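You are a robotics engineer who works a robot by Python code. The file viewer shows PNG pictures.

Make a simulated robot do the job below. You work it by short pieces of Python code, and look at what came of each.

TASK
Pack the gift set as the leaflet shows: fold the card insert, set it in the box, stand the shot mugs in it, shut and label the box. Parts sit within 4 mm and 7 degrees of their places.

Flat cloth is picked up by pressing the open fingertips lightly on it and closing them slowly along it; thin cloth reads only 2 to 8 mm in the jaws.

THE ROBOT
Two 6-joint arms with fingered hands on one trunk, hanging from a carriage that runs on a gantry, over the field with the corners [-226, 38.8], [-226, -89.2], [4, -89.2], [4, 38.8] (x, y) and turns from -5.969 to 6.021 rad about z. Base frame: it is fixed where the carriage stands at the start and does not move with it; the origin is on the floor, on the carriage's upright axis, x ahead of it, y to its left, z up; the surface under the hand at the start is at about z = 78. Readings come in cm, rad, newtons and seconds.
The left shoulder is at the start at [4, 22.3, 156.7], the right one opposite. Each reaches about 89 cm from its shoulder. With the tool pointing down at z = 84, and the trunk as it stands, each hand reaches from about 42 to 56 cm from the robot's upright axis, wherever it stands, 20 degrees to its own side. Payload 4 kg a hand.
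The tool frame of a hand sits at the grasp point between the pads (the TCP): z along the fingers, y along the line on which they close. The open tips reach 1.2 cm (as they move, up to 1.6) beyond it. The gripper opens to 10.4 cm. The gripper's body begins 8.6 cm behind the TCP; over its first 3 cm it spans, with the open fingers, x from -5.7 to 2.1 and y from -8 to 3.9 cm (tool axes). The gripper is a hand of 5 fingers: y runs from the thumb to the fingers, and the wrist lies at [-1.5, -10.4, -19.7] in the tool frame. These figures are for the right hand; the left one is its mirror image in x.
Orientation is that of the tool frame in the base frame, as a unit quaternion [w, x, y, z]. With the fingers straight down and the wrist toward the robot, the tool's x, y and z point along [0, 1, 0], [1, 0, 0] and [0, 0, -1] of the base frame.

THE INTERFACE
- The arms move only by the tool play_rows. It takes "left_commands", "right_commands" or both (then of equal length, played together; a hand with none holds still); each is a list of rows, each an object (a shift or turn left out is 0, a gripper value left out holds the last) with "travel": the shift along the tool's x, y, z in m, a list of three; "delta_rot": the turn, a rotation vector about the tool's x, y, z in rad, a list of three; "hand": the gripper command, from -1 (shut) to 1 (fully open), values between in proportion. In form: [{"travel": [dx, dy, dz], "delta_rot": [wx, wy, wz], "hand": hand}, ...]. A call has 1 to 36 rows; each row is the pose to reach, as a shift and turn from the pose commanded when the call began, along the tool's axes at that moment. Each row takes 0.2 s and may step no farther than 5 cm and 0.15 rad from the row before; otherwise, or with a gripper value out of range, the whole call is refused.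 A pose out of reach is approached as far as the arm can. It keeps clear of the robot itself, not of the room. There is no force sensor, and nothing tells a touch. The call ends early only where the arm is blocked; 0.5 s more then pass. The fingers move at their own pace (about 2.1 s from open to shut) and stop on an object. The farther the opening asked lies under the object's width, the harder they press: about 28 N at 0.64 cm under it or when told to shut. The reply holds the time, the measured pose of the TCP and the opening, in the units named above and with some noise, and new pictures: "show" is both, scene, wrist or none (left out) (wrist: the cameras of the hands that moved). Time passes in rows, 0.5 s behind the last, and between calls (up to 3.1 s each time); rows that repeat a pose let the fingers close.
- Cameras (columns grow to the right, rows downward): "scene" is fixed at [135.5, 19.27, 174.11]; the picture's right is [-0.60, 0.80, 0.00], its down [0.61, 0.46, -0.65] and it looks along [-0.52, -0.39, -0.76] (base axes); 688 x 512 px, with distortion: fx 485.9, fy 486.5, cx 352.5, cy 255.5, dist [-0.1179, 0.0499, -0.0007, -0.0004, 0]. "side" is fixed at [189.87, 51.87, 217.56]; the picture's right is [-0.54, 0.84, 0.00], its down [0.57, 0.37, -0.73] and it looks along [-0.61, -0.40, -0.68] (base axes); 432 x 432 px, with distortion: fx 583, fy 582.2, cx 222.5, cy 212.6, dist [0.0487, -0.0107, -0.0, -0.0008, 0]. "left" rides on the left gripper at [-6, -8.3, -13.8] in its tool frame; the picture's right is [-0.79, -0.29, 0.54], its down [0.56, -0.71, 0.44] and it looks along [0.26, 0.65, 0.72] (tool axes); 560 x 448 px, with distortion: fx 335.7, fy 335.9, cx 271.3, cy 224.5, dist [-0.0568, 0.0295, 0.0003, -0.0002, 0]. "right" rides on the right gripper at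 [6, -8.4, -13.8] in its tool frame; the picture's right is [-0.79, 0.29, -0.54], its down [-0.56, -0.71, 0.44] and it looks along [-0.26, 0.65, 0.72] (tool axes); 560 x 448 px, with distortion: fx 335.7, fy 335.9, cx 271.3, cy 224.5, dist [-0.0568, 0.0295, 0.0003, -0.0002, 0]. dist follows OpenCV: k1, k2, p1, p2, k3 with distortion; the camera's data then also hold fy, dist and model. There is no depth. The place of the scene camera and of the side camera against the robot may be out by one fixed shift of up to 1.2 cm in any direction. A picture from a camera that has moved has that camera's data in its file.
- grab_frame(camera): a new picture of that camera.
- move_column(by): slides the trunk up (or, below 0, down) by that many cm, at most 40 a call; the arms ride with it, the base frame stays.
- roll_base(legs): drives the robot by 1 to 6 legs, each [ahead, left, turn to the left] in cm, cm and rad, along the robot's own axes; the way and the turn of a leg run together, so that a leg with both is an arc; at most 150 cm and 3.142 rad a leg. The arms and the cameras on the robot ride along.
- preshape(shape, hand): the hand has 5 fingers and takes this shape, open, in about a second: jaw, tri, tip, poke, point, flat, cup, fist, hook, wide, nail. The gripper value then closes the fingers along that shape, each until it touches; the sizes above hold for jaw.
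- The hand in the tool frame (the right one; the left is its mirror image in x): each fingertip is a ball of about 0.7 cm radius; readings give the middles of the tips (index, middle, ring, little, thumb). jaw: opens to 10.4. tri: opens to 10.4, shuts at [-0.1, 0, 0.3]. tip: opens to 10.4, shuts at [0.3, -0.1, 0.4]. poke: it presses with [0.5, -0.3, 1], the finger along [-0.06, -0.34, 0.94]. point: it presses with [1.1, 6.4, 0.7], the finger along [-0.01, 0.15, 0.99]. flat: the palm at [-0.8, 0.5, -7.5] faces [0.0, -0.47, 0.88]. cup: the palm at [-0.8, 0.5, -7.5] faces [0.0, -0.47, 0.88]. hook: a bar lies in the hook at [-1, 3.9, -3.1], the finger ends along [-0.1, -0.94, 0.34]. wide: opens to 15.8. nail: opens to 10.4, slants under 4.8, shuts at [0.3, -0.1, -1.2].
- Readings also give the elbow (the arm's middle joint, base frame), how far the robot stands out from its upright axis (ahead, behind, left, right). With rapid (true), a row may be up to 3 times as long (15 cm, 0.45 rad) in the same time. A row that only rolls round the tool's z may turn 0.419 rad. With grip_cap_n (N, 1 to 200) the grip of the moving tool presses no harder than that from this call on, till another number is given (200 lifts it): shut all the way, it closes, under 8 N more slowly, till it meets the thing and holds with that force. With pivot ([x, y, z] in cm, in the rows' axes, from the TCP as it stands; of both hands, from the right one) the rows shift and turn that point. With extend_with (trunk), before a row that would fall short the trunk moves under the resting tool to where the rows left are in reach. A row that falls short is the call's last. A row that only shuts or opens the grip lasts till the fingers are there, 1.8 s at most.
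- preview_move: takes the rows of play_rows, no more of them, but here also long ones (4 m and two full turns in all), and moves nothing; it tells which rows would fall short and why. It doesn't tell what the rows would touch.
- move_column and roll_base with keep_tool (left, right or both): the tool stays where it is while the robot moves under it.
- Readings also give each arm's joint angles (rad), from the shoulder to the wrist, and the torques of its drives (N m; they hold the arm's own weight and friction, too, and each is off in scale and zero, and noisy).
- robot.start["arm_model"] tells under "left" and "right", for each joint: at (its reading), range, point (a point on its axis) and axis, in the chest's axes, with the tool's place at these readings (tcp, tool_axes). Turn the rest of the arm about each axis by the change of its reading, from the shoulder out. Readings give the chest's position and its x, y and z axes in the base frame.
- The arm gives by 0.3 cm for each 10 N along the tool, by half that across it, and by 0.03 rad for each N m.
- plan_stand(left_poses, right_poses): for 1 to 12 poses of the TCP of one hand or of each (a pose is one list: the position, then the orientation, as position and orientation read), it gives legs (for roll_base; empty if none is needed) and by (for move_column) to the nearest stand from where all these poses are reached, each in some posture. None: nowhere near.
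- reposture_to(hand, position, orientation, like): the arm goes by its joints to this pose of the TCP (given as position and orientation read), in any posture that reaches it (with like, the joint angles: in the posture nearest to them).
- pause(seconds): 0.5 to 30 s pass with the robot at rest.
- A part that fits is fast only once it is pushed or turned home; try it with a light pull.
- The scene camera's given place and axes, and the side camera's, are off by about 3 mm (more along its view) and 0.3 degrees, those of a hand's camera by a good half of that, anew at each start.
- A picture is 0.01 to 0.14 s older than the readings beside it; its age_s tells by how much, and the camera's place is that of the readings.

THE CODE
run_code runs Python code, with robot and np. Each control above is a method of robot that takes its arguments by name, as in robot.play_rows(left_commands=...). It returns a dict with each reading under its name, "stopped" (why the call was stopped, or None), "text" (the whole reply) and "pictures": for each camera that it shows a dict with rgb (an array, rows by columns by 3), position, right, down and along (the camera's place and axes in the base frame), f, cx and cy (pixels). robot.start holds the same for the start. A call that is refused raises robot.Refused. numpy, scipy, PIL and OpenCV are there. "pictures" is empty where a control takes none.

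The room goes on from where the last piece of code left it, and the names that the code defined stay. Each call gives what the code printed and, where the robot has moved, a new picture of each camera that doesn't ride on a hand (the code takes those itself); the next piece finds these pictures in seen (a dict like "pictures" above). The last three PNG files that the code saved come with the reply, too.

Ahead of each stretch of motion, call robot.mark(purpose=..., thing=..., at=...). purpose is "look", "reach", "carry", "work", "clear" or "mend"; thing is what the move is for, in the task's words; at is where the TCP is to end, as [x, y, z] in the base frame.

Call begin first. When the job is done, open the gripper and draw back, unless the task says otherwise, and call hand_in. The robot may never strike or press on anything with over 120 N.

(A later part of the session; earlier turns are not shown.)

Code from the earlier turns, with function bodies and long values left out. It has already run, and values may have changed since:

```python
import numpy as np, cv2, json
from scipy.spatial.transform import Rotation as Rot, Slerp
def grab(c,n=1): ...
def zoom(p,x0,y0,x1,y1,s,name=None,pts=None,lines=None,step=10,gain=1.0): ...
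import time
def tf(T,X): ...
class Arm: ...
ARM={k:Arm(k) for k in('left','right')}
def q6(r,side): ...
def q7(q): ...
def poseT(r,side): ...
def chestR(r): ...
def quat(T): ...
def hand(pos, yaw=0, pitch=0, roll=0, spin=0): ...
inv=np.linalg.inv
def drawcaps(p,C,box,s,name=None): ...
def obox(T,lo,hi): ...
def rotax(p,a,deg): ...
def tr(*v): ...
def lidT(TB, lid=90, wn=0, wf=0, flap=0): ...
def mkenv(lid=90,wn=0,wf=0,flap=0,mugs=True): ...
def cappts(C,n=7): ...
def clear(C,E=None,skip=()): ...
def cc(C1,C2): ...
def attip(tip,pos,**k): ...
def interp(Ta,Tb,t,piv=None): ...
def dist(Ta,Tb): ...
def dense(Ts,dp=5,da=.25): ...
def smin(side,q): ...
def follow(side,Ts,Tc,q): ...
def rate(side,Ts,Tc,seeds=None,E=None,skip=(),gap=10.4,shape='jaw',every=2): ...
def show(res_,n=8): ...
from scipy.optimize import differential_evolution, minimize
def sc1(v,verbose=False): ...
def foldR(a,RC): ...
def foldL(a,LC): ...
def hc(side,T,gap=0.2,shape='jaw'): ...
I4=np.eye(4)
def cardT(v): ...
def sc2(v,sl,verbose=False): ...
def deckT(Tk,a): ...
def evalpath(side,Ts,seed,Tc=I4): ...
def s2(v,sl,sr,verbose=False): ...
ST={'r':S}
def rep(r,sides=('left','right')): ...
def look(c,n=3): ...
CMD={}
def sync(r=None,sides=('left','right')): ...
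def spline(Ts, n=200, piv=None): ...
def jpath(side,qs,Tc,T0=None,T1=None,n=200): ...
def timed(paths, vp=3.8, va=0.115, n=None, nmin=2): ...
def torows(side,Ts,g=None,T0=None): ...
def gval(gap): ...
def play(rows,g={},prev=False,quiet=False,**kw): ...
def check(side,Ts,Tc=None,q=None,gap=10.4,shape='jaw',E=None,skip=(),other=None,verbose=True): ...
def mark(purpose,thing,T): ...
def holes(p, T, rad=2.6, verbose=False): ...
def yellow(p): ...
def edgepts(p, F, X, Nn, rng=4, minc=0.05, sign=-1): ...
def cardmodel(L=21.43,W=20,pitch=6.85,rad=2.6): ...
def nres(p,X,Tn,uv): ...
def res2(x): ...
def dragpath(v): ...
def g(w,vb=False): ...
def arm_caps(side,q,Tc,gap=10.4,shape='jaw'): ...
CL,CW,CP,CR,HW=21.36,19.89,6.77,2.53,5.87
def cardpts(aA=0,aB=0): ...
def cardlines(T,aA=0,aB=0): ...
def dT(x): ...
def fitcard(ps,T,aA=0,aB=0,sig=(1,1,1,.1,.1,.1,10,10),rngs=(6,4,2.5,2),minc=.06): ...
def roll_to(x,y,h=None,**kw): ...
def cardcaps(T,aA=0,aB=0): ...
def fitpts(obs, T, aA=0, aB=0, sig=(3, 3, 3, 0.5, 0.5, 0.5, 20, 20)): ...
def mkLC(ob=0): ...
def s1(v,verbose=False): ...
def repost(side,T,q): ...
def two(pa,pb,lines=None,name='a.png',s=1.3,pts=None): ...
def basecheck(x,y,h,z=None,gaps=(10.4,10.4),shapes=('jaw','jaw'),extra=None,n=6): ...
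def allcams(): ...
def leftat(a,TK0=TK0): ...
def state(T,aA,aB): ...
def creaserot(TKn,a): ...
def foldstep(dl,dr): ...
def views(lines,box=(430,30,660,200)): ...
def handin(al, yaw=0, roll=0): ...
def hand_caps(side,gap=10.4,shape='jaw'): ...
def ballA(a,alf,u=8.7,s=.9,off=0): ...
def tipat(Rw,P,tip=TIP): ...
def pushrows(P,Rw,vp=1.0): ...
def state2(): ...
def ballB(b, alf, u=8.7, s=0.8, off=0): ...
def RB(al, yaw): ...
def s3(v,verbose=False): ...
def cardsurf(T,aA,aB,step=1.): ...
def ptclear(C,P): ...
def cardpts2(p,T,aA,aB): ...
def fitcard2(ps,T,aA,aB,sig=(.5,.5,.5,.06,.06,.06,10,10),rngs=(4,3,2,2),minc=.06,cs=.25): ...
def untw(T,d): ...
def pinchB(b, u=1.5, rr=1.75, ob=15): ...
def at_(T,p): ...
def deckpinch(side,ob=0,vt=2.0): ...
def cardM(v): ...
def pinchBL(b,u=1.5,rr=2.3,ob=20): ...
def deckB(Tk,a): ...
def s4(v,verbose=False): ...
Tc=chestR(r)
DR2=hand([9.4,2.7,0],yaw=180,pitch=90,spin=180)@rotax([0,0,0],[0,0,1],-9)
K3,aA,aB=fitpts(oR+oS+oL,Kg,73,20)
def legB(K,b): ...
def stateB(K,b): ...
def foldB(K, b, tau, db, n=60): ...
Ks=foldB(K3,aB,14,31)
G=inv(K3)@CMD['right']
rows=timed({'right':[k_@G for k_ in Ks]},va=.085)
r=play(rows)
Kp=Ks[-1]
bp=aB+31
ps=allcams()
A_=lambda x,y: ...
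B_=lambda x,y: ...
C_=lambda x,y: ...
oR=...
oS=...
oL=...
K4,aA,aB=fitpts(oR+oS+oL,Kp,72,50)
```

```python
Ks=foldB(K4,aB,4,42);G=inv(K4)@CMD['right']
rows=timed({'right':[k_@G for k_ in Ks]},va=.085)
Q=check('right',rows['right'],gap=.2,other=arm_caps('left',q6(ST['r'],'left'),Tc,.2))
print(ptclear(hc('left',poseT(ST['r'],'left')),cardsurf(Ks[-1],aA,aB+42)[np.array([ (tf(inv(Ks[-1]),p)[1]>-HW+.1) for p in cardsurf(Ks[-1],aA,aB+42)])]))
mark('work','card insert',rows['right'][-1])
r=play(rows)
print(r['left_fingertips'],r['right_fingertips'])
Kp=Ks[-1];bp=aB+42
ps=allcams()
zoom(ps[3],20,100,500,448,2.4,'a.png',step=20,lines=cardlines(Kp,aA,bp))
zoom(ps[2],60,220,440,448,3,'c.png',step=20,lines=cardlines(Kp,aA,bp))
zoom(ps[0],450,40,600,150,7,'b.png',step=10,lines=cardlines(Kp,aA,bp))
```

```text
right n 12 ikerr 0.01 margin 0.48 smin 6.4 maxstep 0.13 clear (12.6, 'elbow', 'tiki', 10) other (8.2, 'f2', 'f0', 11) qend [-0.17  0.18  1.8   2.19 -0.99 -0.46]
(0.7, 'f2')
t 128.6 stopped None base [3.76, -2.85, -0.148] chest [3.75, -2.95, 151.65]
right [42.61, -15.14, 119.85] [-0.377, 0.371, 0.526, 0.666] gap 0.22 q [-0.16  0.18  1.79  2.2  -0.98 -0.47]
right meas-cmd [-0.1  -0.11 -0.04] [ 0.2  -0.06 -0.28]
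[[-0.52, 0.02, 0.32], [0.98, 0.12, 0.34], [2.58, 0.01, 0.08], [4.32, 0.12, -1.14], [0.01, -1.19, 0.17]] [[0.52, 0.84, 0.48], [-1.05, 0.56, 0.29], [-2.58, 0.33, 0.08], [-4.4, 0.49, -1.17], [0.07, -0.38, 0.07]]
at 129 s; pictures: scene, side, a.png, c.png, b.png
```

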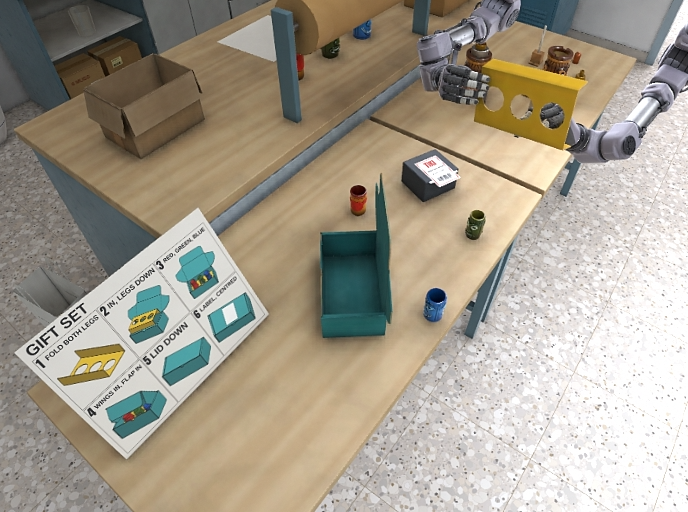

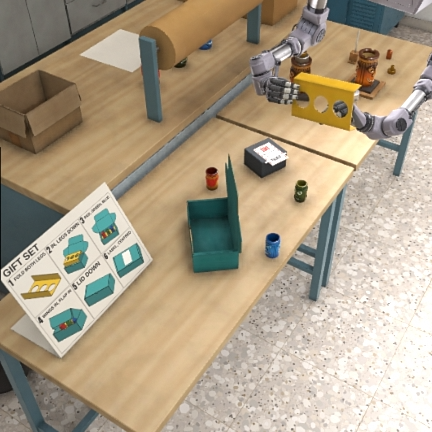

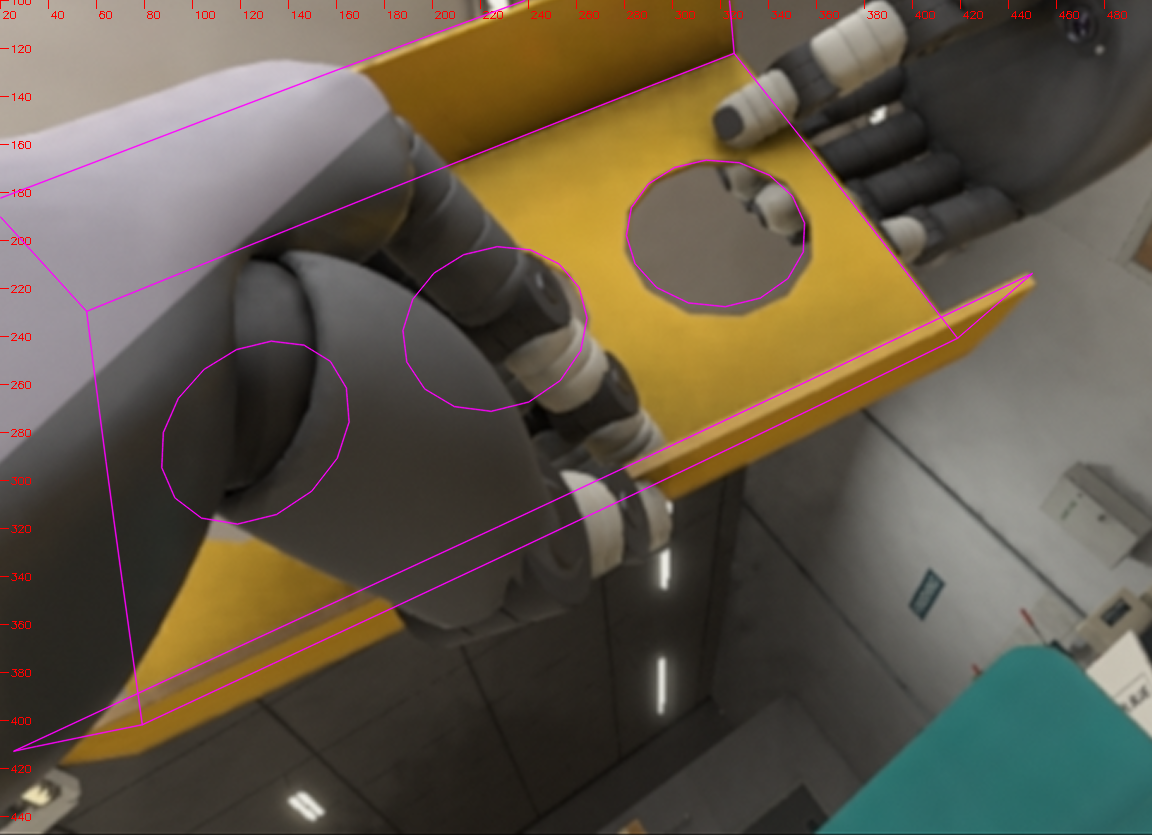

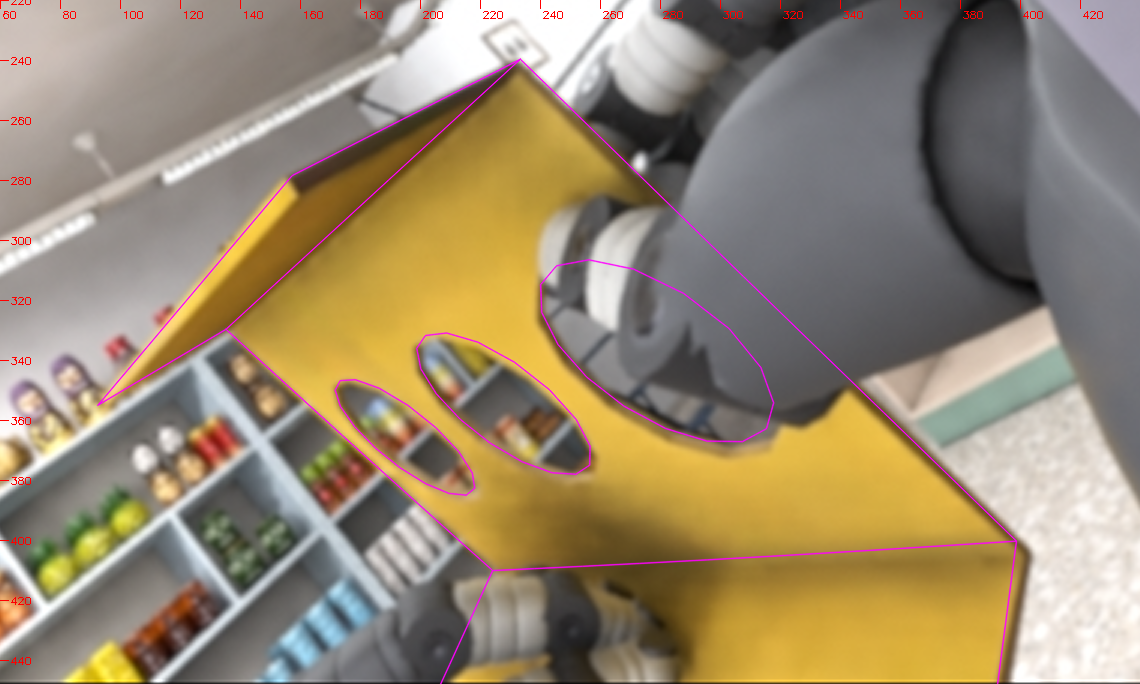

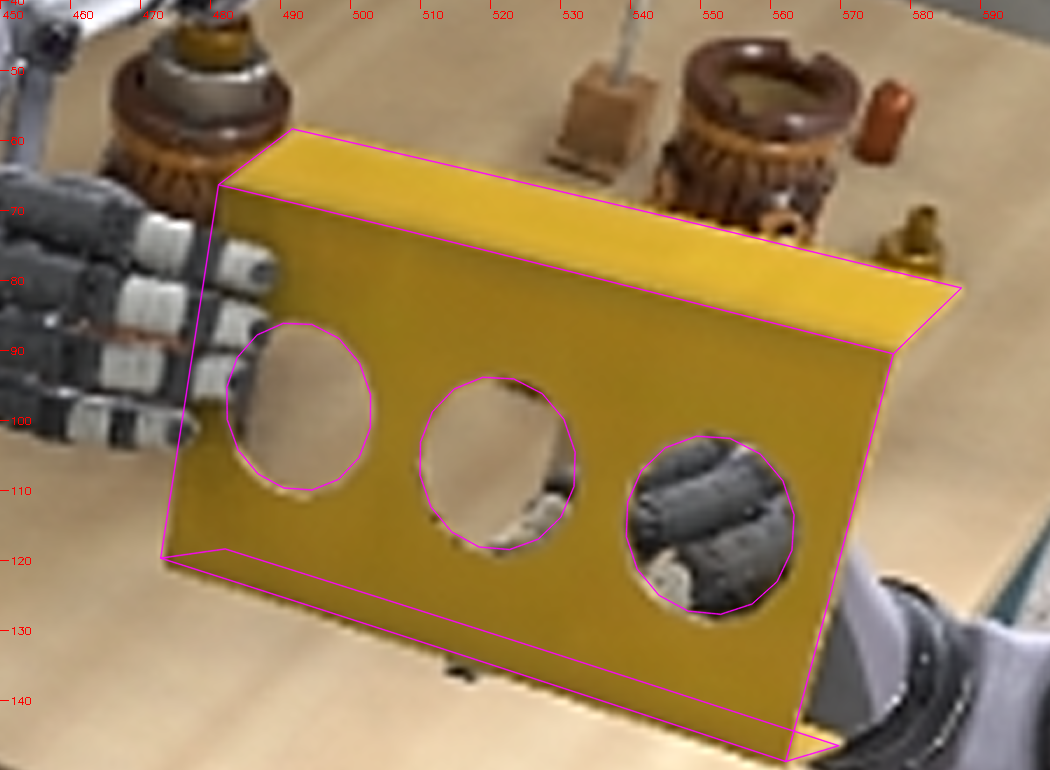

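```python
sc=grab('scene',12)
zoom(sc,30,310,150,410,10,'a.png',step=20)
zoom(sc,100,265,200,365,10,'b.png',step=20)
```

```text
at 129 s; pictures: a.png, b.png
```

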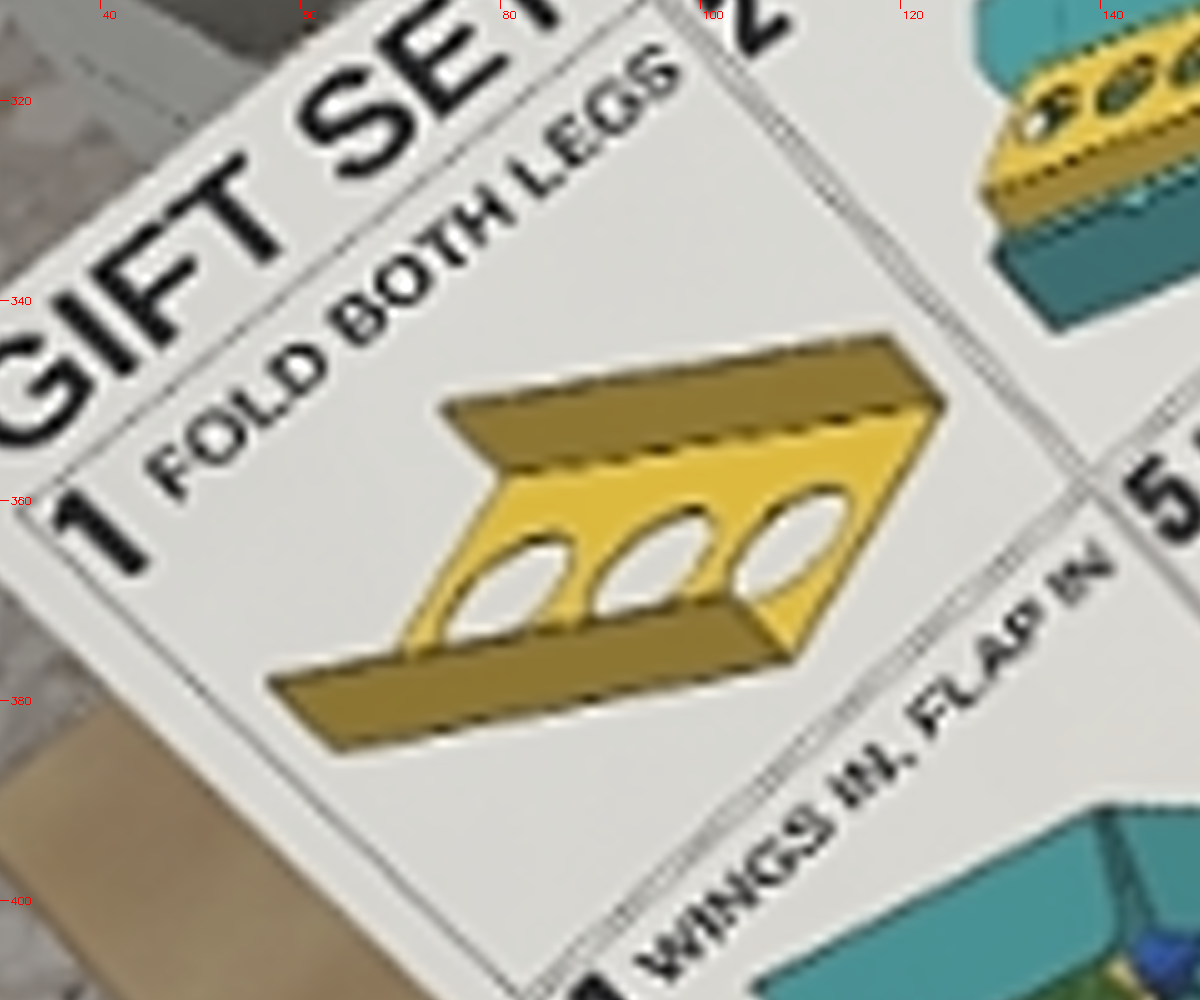

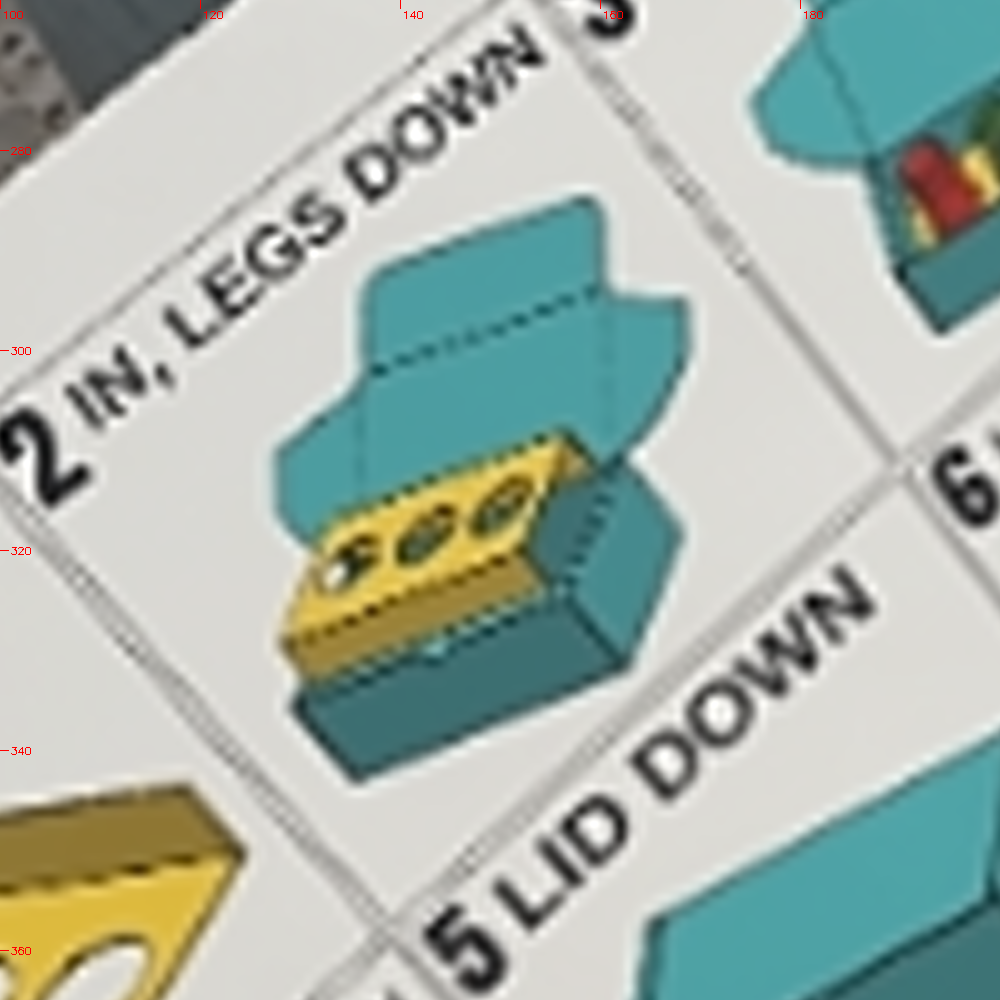

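```python
K5=Kp.copy();aB=85
r=ST['r'];Tc=chestR(r);G=inv(K5)@CMD['right']
def tipsj(side,g):
    m=1 if side=='right' else -1
    return np.array([[m*(.6+.045*g),.72+.49*g,.37],[-m*1.,.72+.5*g,.38],[-m*(2.62+.045*g),.8+.49*g,0],[0,-.8-.5*g,.28]])
def ballc(a,r_=2.9,off=.82):
    a=np.radians(a);return np.array([HW+r_*np.cos(a)+off*np.sin(a),r_*np.sin(a)-off*np.cos(a)])   # (|v|, n)
def stapL(a,ob=10,u=7.6,pit=0,ro=8,back=0):
    v,n_=ballc(a);g=2.7 if a<105 else max(n_-.4,.3)
    R_=hand([0,0,0],yaw=90-ob,pitch=90-pit)@rotax([0,0,0],[0,0,1],ro)
    return tipat(R_[:3,:3],[u,-v-back,n_],tipsj('left',g)[1]),g
def stapR(a,ob=0,u=9.1,ro=-9,back=0,out=0):
    v,n_=ballc(a);g=2.7 if a<105 else max(n_-.4,.3)
    R_=hand([0,0,0],yaw=180+ob,pitch=90,spin=180)@rotax([0,0,0],[0,0,1],ro)
    return tipat(R_[:3,:3],[u+out,v+back,n_],tipsj('right',g)[3]),g
qRs=np.array([0.24,0.04,1.6,1.19,-1.51,1.49]);qLs=q6(r,'left')
def s5(v,show=False):
    Tk=cardM(v[:6]);ob=v[6];obr=v[7]
    a,Ql,m1,s1=evalpath('left',[Tk@stapL(45,ob,back=2)[0],Tk@stapL(100,ob)[0],Tk@stapL(176,ob)[0]],qLs)
    b,Qr,m2,s2=evalpath('right',[Tk@G,Tk@stapR(74,obr,back=1,out=4)[0],Tk@stapR(74,obr)[0],Tk@stapR(176,obr)[0]],qRs)
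    mv=np.abs(Ql[0]-qLs).max()+.5*np.abs(Qr[0]-q6(r,'right')).max()
    if show:print(np.round(v,1),'L',np.round(Ql,2),m1,s1,'R',np.round(Qr,2),m2,s2,mv,cc(arm_caps('left',Ql[-1],I4,.3),arm_caps('right',Qr[0],I4,.2)),cc(arm_caps('left',Ql[-1],I4,.3),arm_caps('right',Qr[-1],I4,.2)))
    return -min(a,b,1.15)+.12*mv
t0=time.time()
f=differential_evolution(s5,[(44,54),(3,12),(-40,-31),(-118,-85),(-10,25),(0,50),(6,14),(0,15)],maxiter=14,popsize=7,seed=1,polish=False,tol=0)
print(f.fun,time.time()-t0);s5(f.x,True);V5=f.x
print(np.round((Tc@cardM(V5[:6]))[:3,3],1))
```

```text
-0.955251905604734 27.00225305557251
[  52.1    3.5  -33.2 -117.    23.8    4.8   11.3    1.6] L [[-0.24  0.05  1.68  2.25 -1.21 -2.63]
 [-0.17 -0.03  1.68  2.15 -1.18 -2.56]
 [-0.07 -0.06  1.57  2.12 -1.19 -2.58]] 0.3376443654495873 7.212862598484451 R [[-0.08 -0.07  1.87  1.14 -0.99  1.67]
 [ 0.06  0.16  1.7   1.36 -1.03  1.7 ]
 [ 0.08  0.04  1.74  1.21 -1.06  1.75]
 [-0.03 -0.03  1.84  1.15 -1.07  1.73]] 0.33463437147847275 7.055583327709004 1.3349666610292383 (1.2, 'th', 'f3') (1.7, 'th', 'f3')
[ 55.8  -7.4 118.4]
at 129 s; pictures: none, as the robot has not moved
```

```python
for v in([50,5,-35,-108,15,20,10,0],[50,4,-35,-110,18,25,10,0],[50,4,-35,-110,18,35,10,0],[49,4,-35,-112,20,15,10,0],[50,3,-35,-105,20,25,11,0]):
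    print(round(s5(np.array(v,float),True),2))
    Tk=Tc@cardM(v[:6]);q,e=ARM['right'].ik(inv(Tc)@Tk@stapR(74,0,back=1,out=4)[0],qRs);print('   env',clear(arm_caps('right',q,Tc,3))[0],np.round(Tk[:3,3],1))
```

```text
[  50.    5.  -35. -108.   15.   20.   10.    0.] L [[-0.09 -0.03  1.15  2.51 -1.6  -3.  ]
 [-0.05 -0.07  1.23  2.48 -1.51 -2.97]
 [ 0.04 -0.09  1.12  2.46 -1.51 -2.99]] 0.0 6.160226638384987 R [[-0.08 -0.1   1.93  1.   -1.06  1.47]
 [ 0.05  0.11  1.84  1.13 -1.1   1.62]
 [ 0.07 -0.03  1.85  1.   -1.14  1.63]
 [-0.05 -0.09  1.91  0.96 -1.14  1.56]] 0.30106310094458005 7.797432336291174 1.628723256705668 (1.2, 'th', 'f3') (1.6, 'th', 'f3')
0.22
   env (11.7, 'f0', 'flap') [ 53.9  -5.6 116.6]
[  50.    4.  -35. -110.   18.   25.   10.    0.] L [[ 0.05 -0.02  0.94  2.47 -1.77 -3.  ]
 [ 0.05 -0.05  1.06  2.44 -1.66 -3.  ]
 [ 0.15 -0.08  0.95  2.42 -1.66 -3.  ]] 0.0 5.166824464912545 R [[-0.13 -0.08  1.92  1.1  -0.94  1.34]
 [-0.02  0.14  1.86  1.21 -0.96  1.52]
 [ 0.   -0.    1.88  1.07 -1.01  1.54]
 [-0.1  -0.07  1.91  1.05 -1.    1.45]] 0.32372272457170764 6.991161499792229 1.7294268527068464 (1.2, 'th', 'f3') (1.5, 'th', 'f3')
0.39
   env (12.7, 'f0', 'flap') [ 53.8  -6.6 116.6]
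[  50.    4.  -35. -110.   18.   35.   10.    0.] L [[ 0.52 -0.02  0.03  2.34 -2.01 -3.  ]
 [ 0.34 -0.05  0.52  2.41 -2.01 -3.  ]
 [ 0.43 -0.07  0.43  2.4  -1.99 -3.  ]] 0.0 1.0794013161436309 R [[-0.16 -0.09  1.92  1.16 -0.84  1.13]
 [-0.07  0.13  1.93  1.21 -0.86  1.38]
 [-0.05 -0.03  1.93  1.06 -0.92  1.38]
 [-0.14 -0.09  1.93  1.07 -0.9   1.27]] 0.3107050604632765 6.3781502375909955 2.4954801372244835 (1.5, 'th', 'f3') (1.8, 'th', 'f3')
1.21
   env (14.2, 'f0', 'flap') [ 53.8  -6.6 116.6]
[  49.    4.  -35. -112.   20.   15.   10.    0.] L [[-0.19  0.01  1.37  2.42 -1.48 -2.92]
 [-0.14 -0.05  1.41  2.36 -1.4  -2.86]
 [-0.05 -0.07  1.31  2.34 -1.4  -2.88]] 0.08097360894267513 6.983217465671956 R [[-0.14 -0.07  1.92  1.11 -0.99  1.49]
 [-0.02  0.15  1.83  1.27 -1.    1.62]
 [-0.    0.02  1.85  1.12 -1.05  1.65]
 [-0.11 -0.05  1.91  1.08 -1.06  1.59]] 0.3313357683311282 7.1332296933589125 1.514105073955238 (1.2, 'th', 'f3') (1.6, 'th', 'f3')
-0.09
   env (12.9, 'f0', 'flap') [ 52.8  -6.4 116.6]
[  50.    3.  -35. -105.   20.   25.   11.    0.] L [[ 0.02 -0.05  0.99  2.43 -1.7  -3.  ]
 [ 0.03 -0.09  1.09  2.4  -1.6  -3.  ]
 [ 0.13 -0.1   0.98  2.39 -1.59 -3.  ]] 0.0 5.274149914066431 R [[-0.06  0.02  1.82  1.28 -0.97  1.28]
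 [ 0.07  0.2   1.73  1.39 -1.01  1.41]
 [ 0.07  0.08  1.77  1.24 -1.04  1.45]
 [-0.03  0.03  1.82  1.22 -1.03  1.39]] 0.42129724472046043 6.910830587690446 1.6276978641711464 (1.1, 'th', 'f3') (1.5, 'th', 'f3')
0.59
   env (11.1, 'f0', 'flap') [ 53.6  -7.5 116.6]
at 129 s; pictures: none, as the robot has not moved
```

```python
V5=np.array([51.5,3.5,-34,-114,21,2,10,0]);s5(V5,True)
Tk5=Tc@cardM(V5[:6]);b0=43
KA=foldB(K5,85,0,-43,30);Ku=KA[-1]
La=inv(Ku)@CMD['left']                      # left hand in the card frame once unloaded
dirB=np.array([0,-np.cos(np.radians(b0)),np.sin(np.radians(b0))])
Lb=tr(*(dirB*4.6))@La
Le,_=stapL(b0,10,back=1.8)
Lc=tr(0,-2.6,0)@interp(Lb,Le,.5)
KB=spline([Ku,Tk5],101)
Lrel=spline([La,Lb,Lc,Le],101,piv=[1,2,.4])
sK=np.clip((np.linspace(0,1,101)-.08)/.92,0,1)
KBs=[interp(Ku,Tk5,s_) for s_ in sK]
rA=timed({'right':[k_@G for k_ in KA]},va=.11)['right'];nA=len(rA)
rB=timed({'right':[k_@G for k_ in KBs],'left':[k_@l_ for k_,l_ in zip(KBs,Lrel)]},vp=1.6,va=.1)
nB=len(rB['right'])
rows={'right':rA+[rA[-1]]*1+rB['right'],'left':[CMD['left']]*(nA+1)+rB['left']}
gl=[-1]*(nA-2)+[gval(.8),gval(1.4),gval(2.1)]+[gval(2.7)]*nB
Qr=check('right',rows['right'],gap=.2);Ql=check('left',rows['left'],gap=2.7)
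for i in range(nA,len(gl)):
    k_=rows['right'][i]@inv(G)
    print(i,ptclear(hc('left',rows['left'][i],(gl[i]+1)*5.2),cardsurf(k_,74,b0)),cc(arm_caps('left',Ql[i],Tc,2.7),arm_caps('right',Qr[i],Tc,.2)),np.round(rows['left'][i][:3,3],1),np.round(k_[:3,3],1),np.round(Ql[i],2))
```

```text
[  51.5    3.5  -34.  -114.    21.     2.    10.     0. ] L [[-0.32 -0.02  1.75  2.24 -1.12 -2.64]
 [-0.24 -0.09  1.74  2.13 -1.09 -2.57]
 [-0.14 -0.11  1.62  2.12 -1.09 -2.6 ]] 0.28728341958056486 6.849453039300653 R [[-0.05 -0.03  1.86  1.13 -1.08  1.73]
 [ 0.09  0.16  1.68  1.32 -1.11  1.76]
 [ 0.11  0.05  1.72  1.19 -1.14  1.81]
 [-0.01 -0.01  1.84  1.13 -1.15  1.81]] 0.36678471706792204 7.504459536561666 1.301508638381663 (1.2, 'th', 'f3') (1.6, 'th', 'f3')
right n 24 ikerr 0.02 margin 0.37 smin 6.4 maxstep 0.18 clear (12.6, 'elbow', 'tiki', 0) other None qend [-0.05 -0.03  1.86  1.13 -1.08  1.73]
left n 24 ikerr 0.02 margin 0.28 smin 6.2 maxstep 0.11 clear (21.2, 'cam', 'green', 23) other None qend [-0.31 -0.02  1.74  2.24 -1.12 -2.64]
9 (0.7, 'th') (8.8, 'f0', 'f2') [ 43.3  -5.8 112.4] [ 49.   -6.1 118. ] [-0.39 -0.07  1.72  2.44 -0.94 -2.7 ]
10 (0.9, 'th') (9.2, 'f0', 'f2') [ 42.8  -5.7 112.3] [ 49.   -6.1 118. ] [-0.41 -0.07  1.73  2.44 -0.95 -2.7 ]
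11 (1.0, 'th') (10.1, 'f0', 'f3') [ 41.5  -5.5 112.1] [ 49.   -6.1 118. ] [-0.44 -0.07  1.74  2.45 -0.97 -2.72]
12 (1.6, 'f1') (11.3, 'f0', 'f3') [ 40.   -5.2 111.8] [ 49.1  -6.1 118. ] [-0.48 -0.07  1.76  2.46 -0.98 -2.73]
13 (1.8, 'f2') (12.4, 'f0', 'f3') [ 38.9  -4.6 111.8] [ 49.6  -6.2 118. ] [-0.54 -0.06  1.86  2.37 -0.89 -2.63]
14 (1.8, 'f2') (12.7, 'f0', 'f3') [ 38.6  -4.4 111.7] [ 50.2  -6.3 117.9] [-0.56 -0.05  1.91  2.32 -0.86 -2.58]
15 (1.9, 'f2') (12.6, 'f0', 'f3') [ 38.6  -4.5 111.6] [ 50.8  -6.4 117.9] [-0.54 -0.04  1.88  2.33 -0.9  -2.62]
16 (2.1, 'f2') (12.3, 'f0', 'f3') [ 38.8  -4.9 111.5] [ 51.5  -6.6 117.9] [-0.51 -0.03  1.83  2.35 -0.96 -2.68]
17 (2.2, 'f2') (11.9, 'f0', 'f3') [ 39.   -5.2 111.7] [ 52.1  -6.7 117.8] [-0.47 -0.02  1.79  2.36 -1.02 -2.72]
18 (2.1, 'f2') (11.4, 'f0', 'f3') [ 39.4  -5.5 112.1] [ 52.7  -6.8 117.8] [-0.45 -0.02  1.79  2.33 -1.03 -2.71]
19 (2.0, 'f2') (10.9, 'f0', 'f3') [ 39.9  -5.9 112.5] [ 53.3  -6.9 117.8] [-0.43 -0.02  1.8   2.31 -1.05 -2.69]
20 (1.8, 'f2') (10.2, 'f0', 'f3') [ 40.5  -6.3 112.9] [ 53.9  -7.  117.7] [-0.4  -0.01  1.79  2.28 -1.07 -2.68]
21 (1.5, 'f2') (9.3, 'th', 'f3') [ 41.2  -6.8 113.3] [ 54.5  -7.2 117.7] [-0.36 -0.01  1.77  2.26 -1.09 -2.66]
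22 (1.2, 'f2') (8.3, 'th', 'f3') [ 41.9  -7.3 113.5] [ 55.   -7.2 117.7] [-0.33 -0.02  1.75  2.24 -1.11 -2.65]
23 (1.1, 'f2') (7.9, 'th', 'f3') [ 42.2  -7.5 113.6] [ 55.2  -7.3 117.6] [-0.31 -0.02  1.74  2.24 -1.12 -2.64]
at 129 s; pictures: none, as the robot has not moved
```

```python
mark('work','card insert',rows['left'][-1])
r=play(rows,g={'left':gl})
print(r['left_fingertips'],r['right_fingertips'])
Kp=CMD['right']@inv(G);bp=43
ps=allcams()
zoom(ps[3],20,150,560,448,2.1,'a.png',step=20,lines=cardlines(Kp,aA,bp))
zoom(ps[2],60,220,440,448,3,'c.png',step=20,lines=cardlines(Kp,aA,bp))
zoom(ps[0],420,90,580,190,7,'b.png',step=10,lines=cardlines(Kp,aA,bp))
```

```text
t 134.4 stopped None base [3.76, -2.85, -0.148] chest [3.75, -2.95, 151.65]
right [52.81, -16.15, 114.64] [0.757, -0.548, 0.087, -0.345] gap 0.21 q [-0.04 -0.03  1.85  1.13 -1.08  1.73]
left [42.07, -7.59, 113.73] [0.546, 0.71, 0.114, 0.43] gap 2.61 q [-0.32 -0.02  1.76  2.23 -1.11 -2.63]
right meas-cmd [ 0.04  0.03 -0.14] [-0.18  0.04 -0.07]
left meas-cmd [-0.1  -0.05  0.14] [0.21 0.11 0.09]
[[-0.75, 2.18, 0.4], [1.04, 2.0, 0.37], [2.81, 2.04, 0.02], [4.82, 2.23, -1.23], [-0.02, -2.21, 0.28]] [[0.58, 0.9, 0.29], [-1.05, 0.56, 0.29], [-2.59, 0.45, -0.04], [-4.4, 0.49, -1.17], [-0.01, -0.39, 0.11]]
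at 134 s; pictures: scene, side, a.png, c.png, b.png
```

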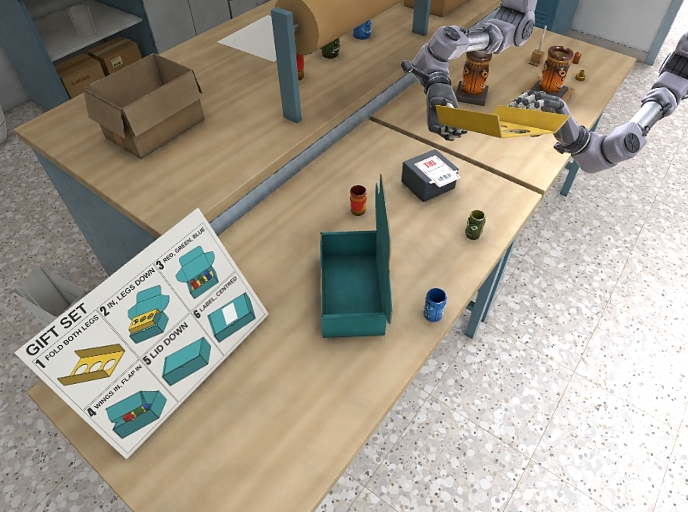

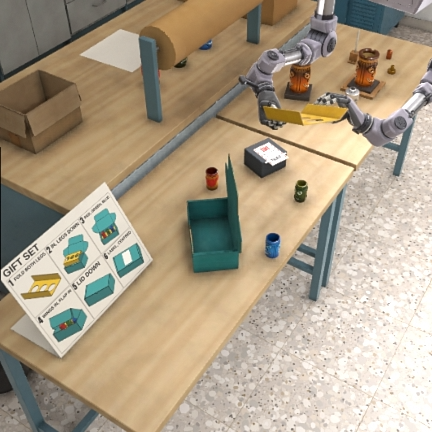

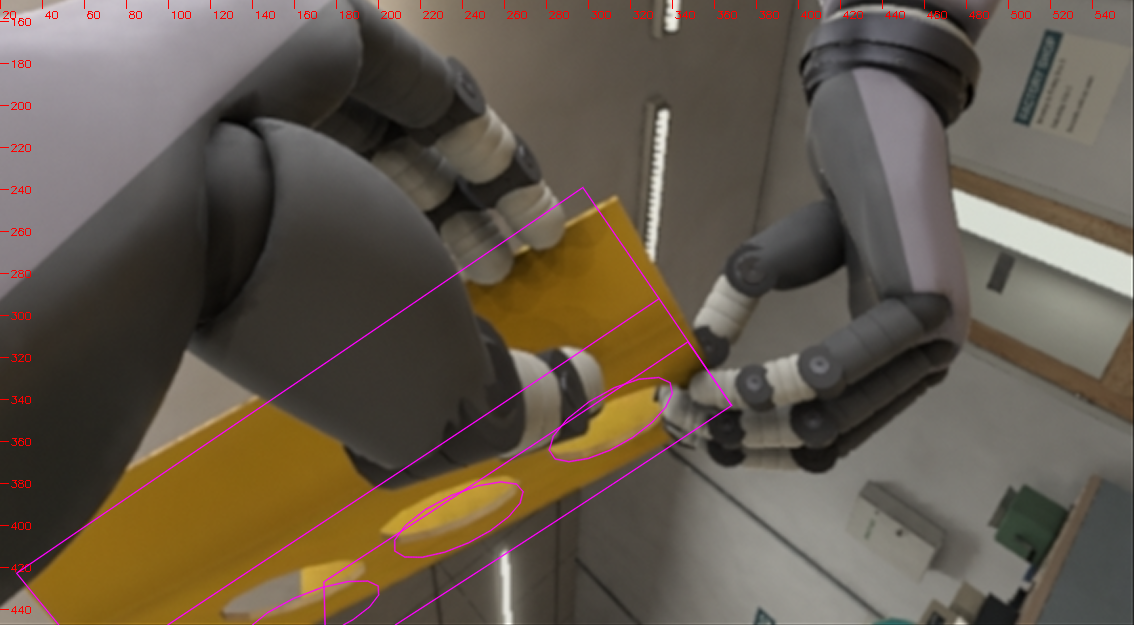

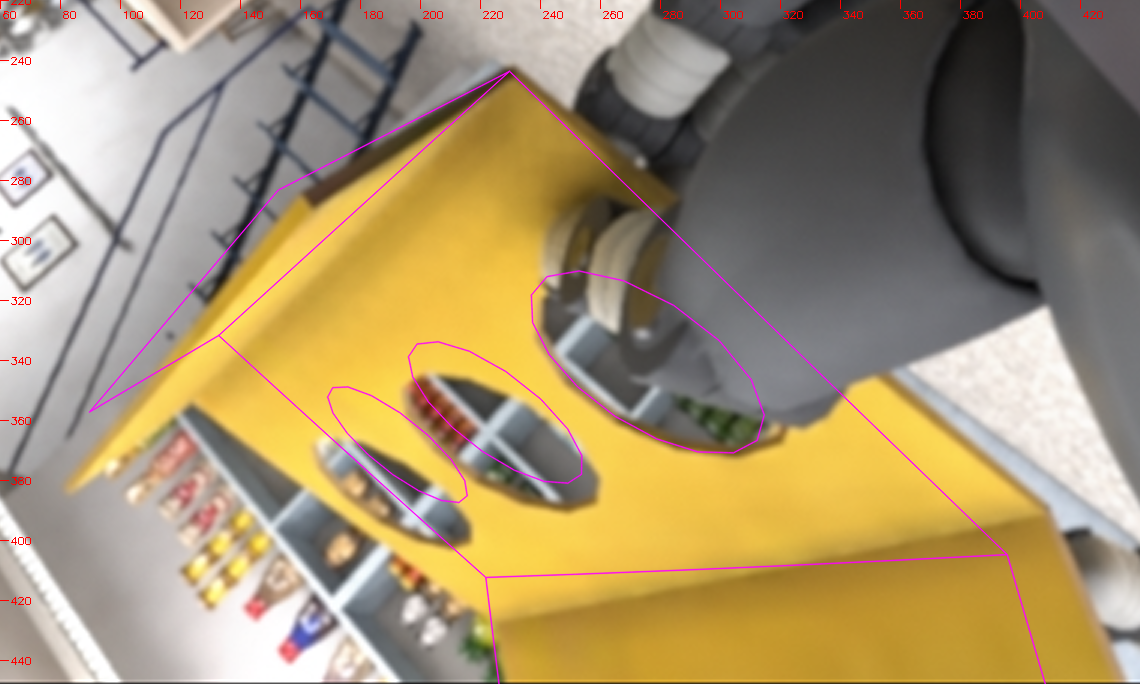

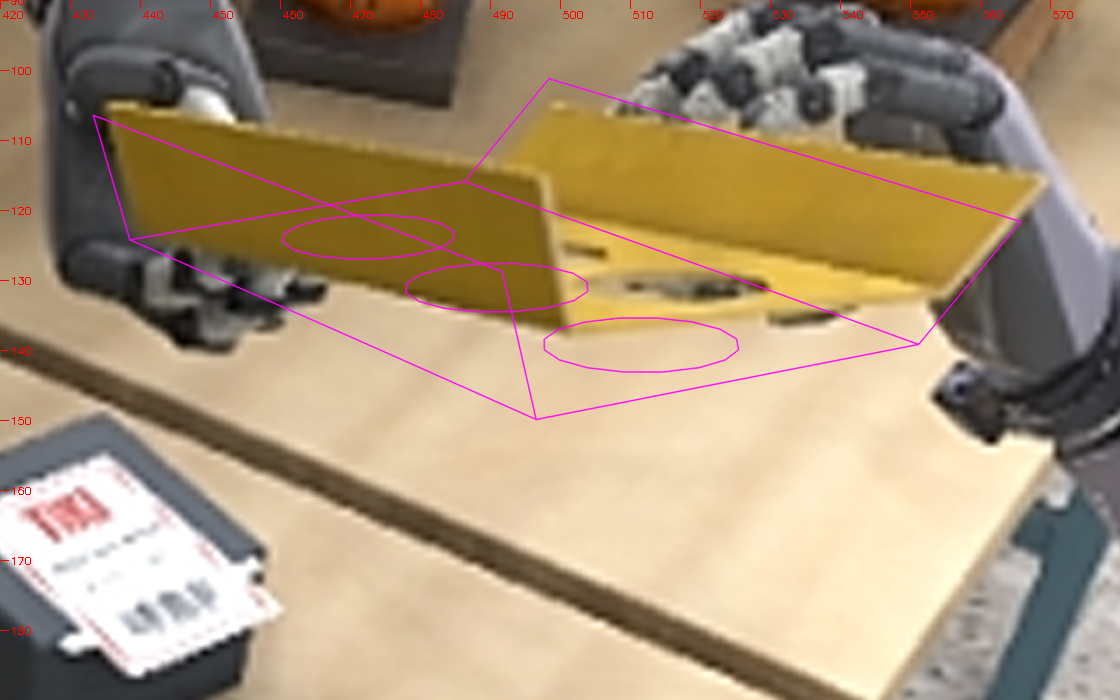

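```python
A_=lambda x,y:np.array([60+x/3,220+y/3]);B_=lambda x,y:np.array([420+x/7,90+y/7]);C_=lambda x,y:np.array([20+x/2.1,150+y/2.1])
oR=[(ps[2],('c',1,1),A_(513,70)),(ps[2],('e',1,1),A_(306,202)),(ps[2],('e',-1,1),A_(66,490)),(ps[2],('c',-1,1),A_(192,402)),(ps[2],('c',1,-1),A_(1048,512)),(ps[2],('c',-1,-1),A_(494,622)),(ps[2],('h',-1),A_(393,492)),(ps[2],('h',0),A_(501,441))]
oS=[(ps[0],('c',1,1),B_(140,232)),(ps[0],('e',1,1),B_(106,104)),(ps[0],('e',-1,1),B_(544,176)),(ps[0],('c',-1,1),B_(572,333)),(ps[0],('c',-1,-1),B_(942,295)),(ps[0],('e',-1,-1),B_(1046,178)),(ps[0],('e',1,-1),B_(555,102))]
oL=[(ps[3],('e',1,-1),C_(617,198)),(ps[3],('h',0),C_(452,508)),(ps[3],('h',1),C_(612,422)),(ps[3],('h',-1),C_(293,588))]
K6,aA,aB=fitpts(oR+oS+oL,Kp,74,48)
KLf,_,bL=fitpts(oL+oS[4:6],K6,aA,aB,sig=(.3,.3,.3,.02,.02,.02,2,2))
r=ST['r'];TR=poseT(r,'right');TL=poseT(r,'left')
D=inv(K6)@TR;print(' right hand turn vs deck',np.round(np.degrees(Rot.from_matrix(D[:3,:3]@DR2[:3,:3].T).as_rotvec()),1),'tips',np.round(tf(D,r['right_fingertips']),2).tolist())
for Kx in(K6,KLf):print(np.round(tf(inv(Kx)@TL,r['left_fingertips']),2).tolist())
views(cardlines(K6,aA,aB),box=(400,50,630,220))
```

```text
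pts res [ 0.8  2.1 -0.2  0.1  0.4  0.9  1.7 -0.3 -4.7 -1.3 -0.4  0.3  0.5  0.3 -0.3  0.6 -0.6  1.6 -0.7  1.4 -0.7  1.5 -0.   1.4 -0.1  0.6 -0.9  0.8 -1.4
  1.5 -0.9 -0.  -0.3 -1.1  0.6 -0.1  2.1 -1.7] legs [73.11 42.15]
pts res [-0.1 -0.2 -1.  -0.3  0.2  0.7  0.6 -0.6  0.5  0.7 -0.5  0.7] legs [73.11 42.18]
 right hand turn vs deck [ 0.9 -3.8 -2.7] tips [[9.04, 3.75, -0.39], [8.96, 2.09, -0.34], [9.23, 0.54, -0.48], [10.29, -1.29, -0.75], [9.11, 2.94, 0.78]]
[[8.76, -10.35, 2.51], [6.99, -10.0, 2.4], [5.19, -9.97, 2.52], [2.98, -10.75, 2.86], [7.8, -10.51, -1.84]]
[[8.69, -10.45, 2.43], [6.93, -10.09, 2.33], [5.13, -10.03, 2.46], [2.9, -10.79, 2.8], [7.72, -10.57, -1.91]]
at 134 s; pictures: a.png, b.png
```

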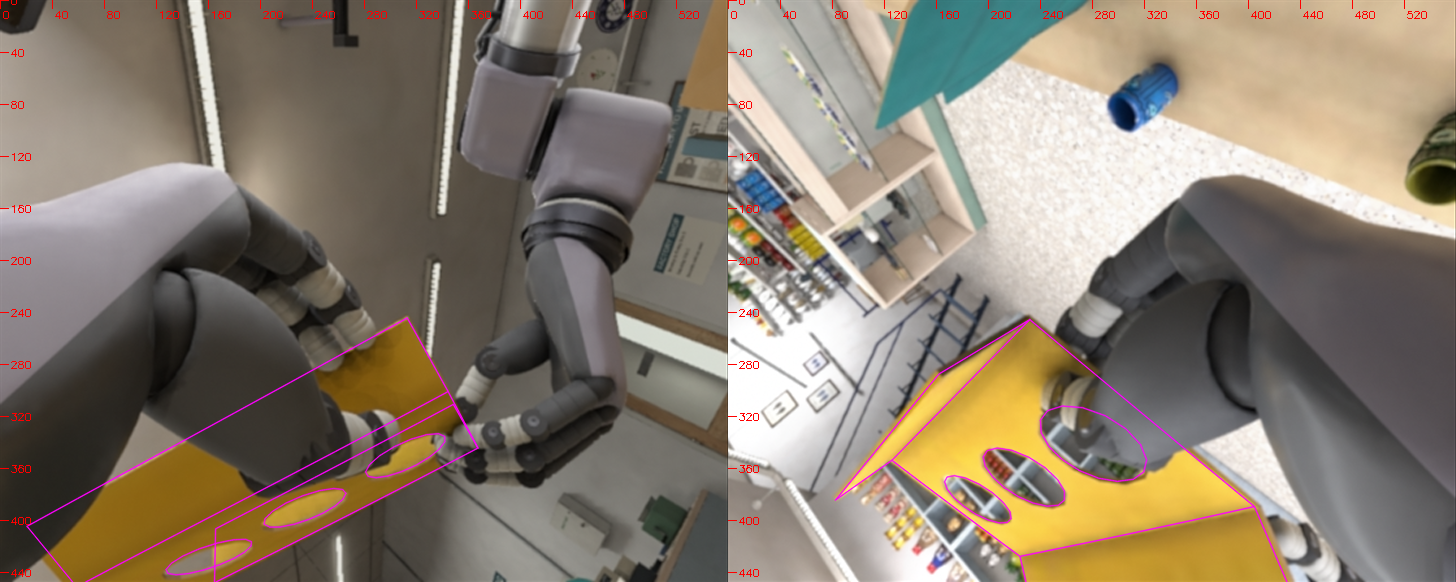

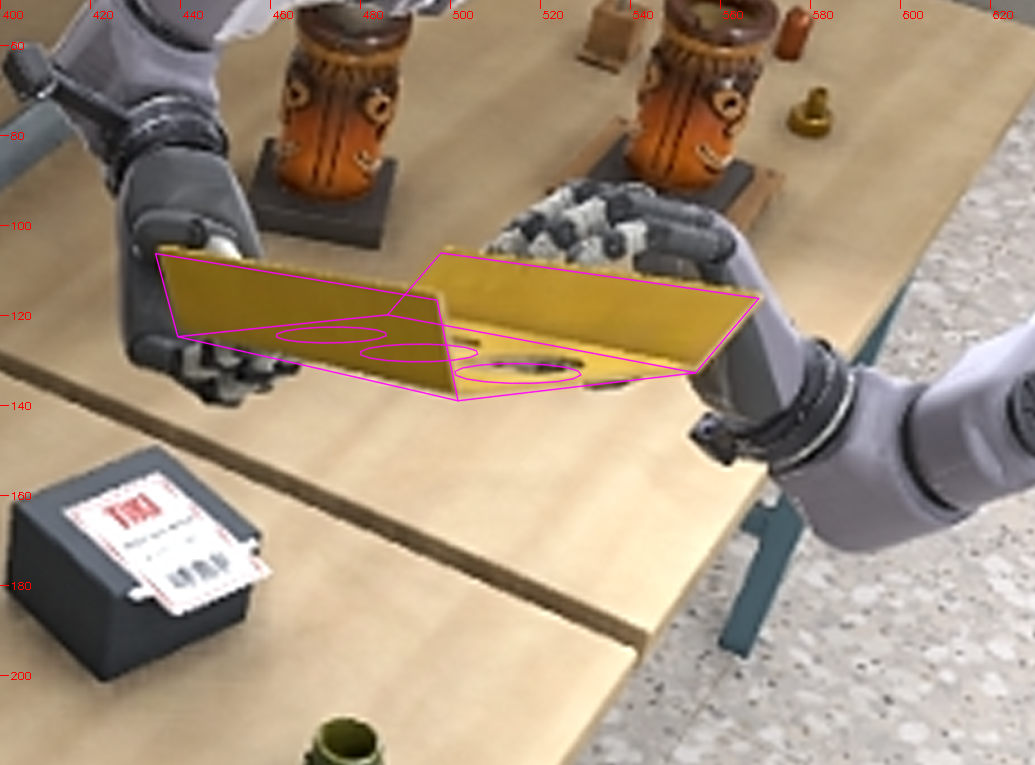

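```python
def rB_(a): return np.interp(a,[42,90,130,176],[3.4,2.9,2.5,2.4])
def stapL2(a,u=7.5,back=0,dn=0):
    v,n_=ballc(a,rB_(a));g=2.55 if a<100 else max(n_-.4,.3)
    R_=hand([0,0,0],yaw=80,pitch=90)@rotax([0,0,0],[0,0,1],8)
    return tipat(R_[:3,:3],[u,-v-back,n_+dn],tipsj('left',g)[1]),g
seq=[stapL2(42,u=7.3,back=.9,dn=.15)]+[stapL2(a) for a in(44,56,68,80,92,104,116,126)]
P=[KLf@T for T,g in seq];gl=[gval(2.6)]*7+[gval(2.25),gval(2.25)]
print([round(g,2) for T,g in seq]);check('left',P,gap=2.5)
print(np.round(tf(seq[5][0],tipsj('left',2.55)),2).tolist(),np.round(tf(seq[-1][0],tipsj('left',2.25)),2).tolist())
mark('work','card insert',P[-1])
r=play({'left':P},g={'left':gl})
print(r['left_fingertips'],r['right_fingertips'])
Kp=K6;bp=126
ps=allcams()
zoom(ps[3],20,150,560,448,2.1,'a.png',step=20,lines=cardlines(Kp,aA,bp))
zoom(ps[2],60,220,440,448,3,'c.png',step=20,lines=cardlines(Kp,aA,bp))
zoom(ps[0],420,80,580,180,7,'b.png',step=10,lines=cardlines(Kp,aA,bp))
```

```text
[2.55, 2.55, 2.55, 2.55, 2.55, 2.55, np.float64(2.48), np.float64(2.33), np.float64(2.14)]
left n 9 ikerr 0.01 margin 0.22 smin 7.2 maxstep 0.02 clear (17.7, 'cam', 'green', 8) other None qend [-0.18 -0.09  1.64  2.16 -1.15 -2.73]
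[[9.17, -6.89, 2.64], [7.5, -6.59, 2.91], [5.75, -6.67, 3.2], [7.9, -6.76, -1.26]] [[9.16, -5.34, 2.33], [7.51, -5.04, 2.59], [5.77, -5.12, 2.89], [7.95, -5.22, -1.28]]
t 136.7 stopped None base [3.76, -2.85, -0.148] chest [3.74, -2.95, 151.65]
left [45.68, -10.62, 114.5] [0.54, 0.689, 0.084, 0.477] gap 2.33 q [-0.19 -0.09  1.65  2.16 -1.16 -2.72]
left meas-cmd [-0.49  0.16  0.1 ] [-0.25 -0.25 -0.31]
[[-0.66, 2.03, 0.38], [1.03, 1.78, 0.38], [2.68, 1.88, -0.01], [4.73, 1.98, -1.21], [0.01, -1.79, 0.24]] [[0.72, 1.19, 0.36], [-1.0, 0.36, 0.15], [-2.55, 0.0, -0.04], [-4.4, 0.49, -1.17], [0.36, -0.14, 0.03]]
at 137 s; pictures: scene, side, a.png, c.png, b.png
```

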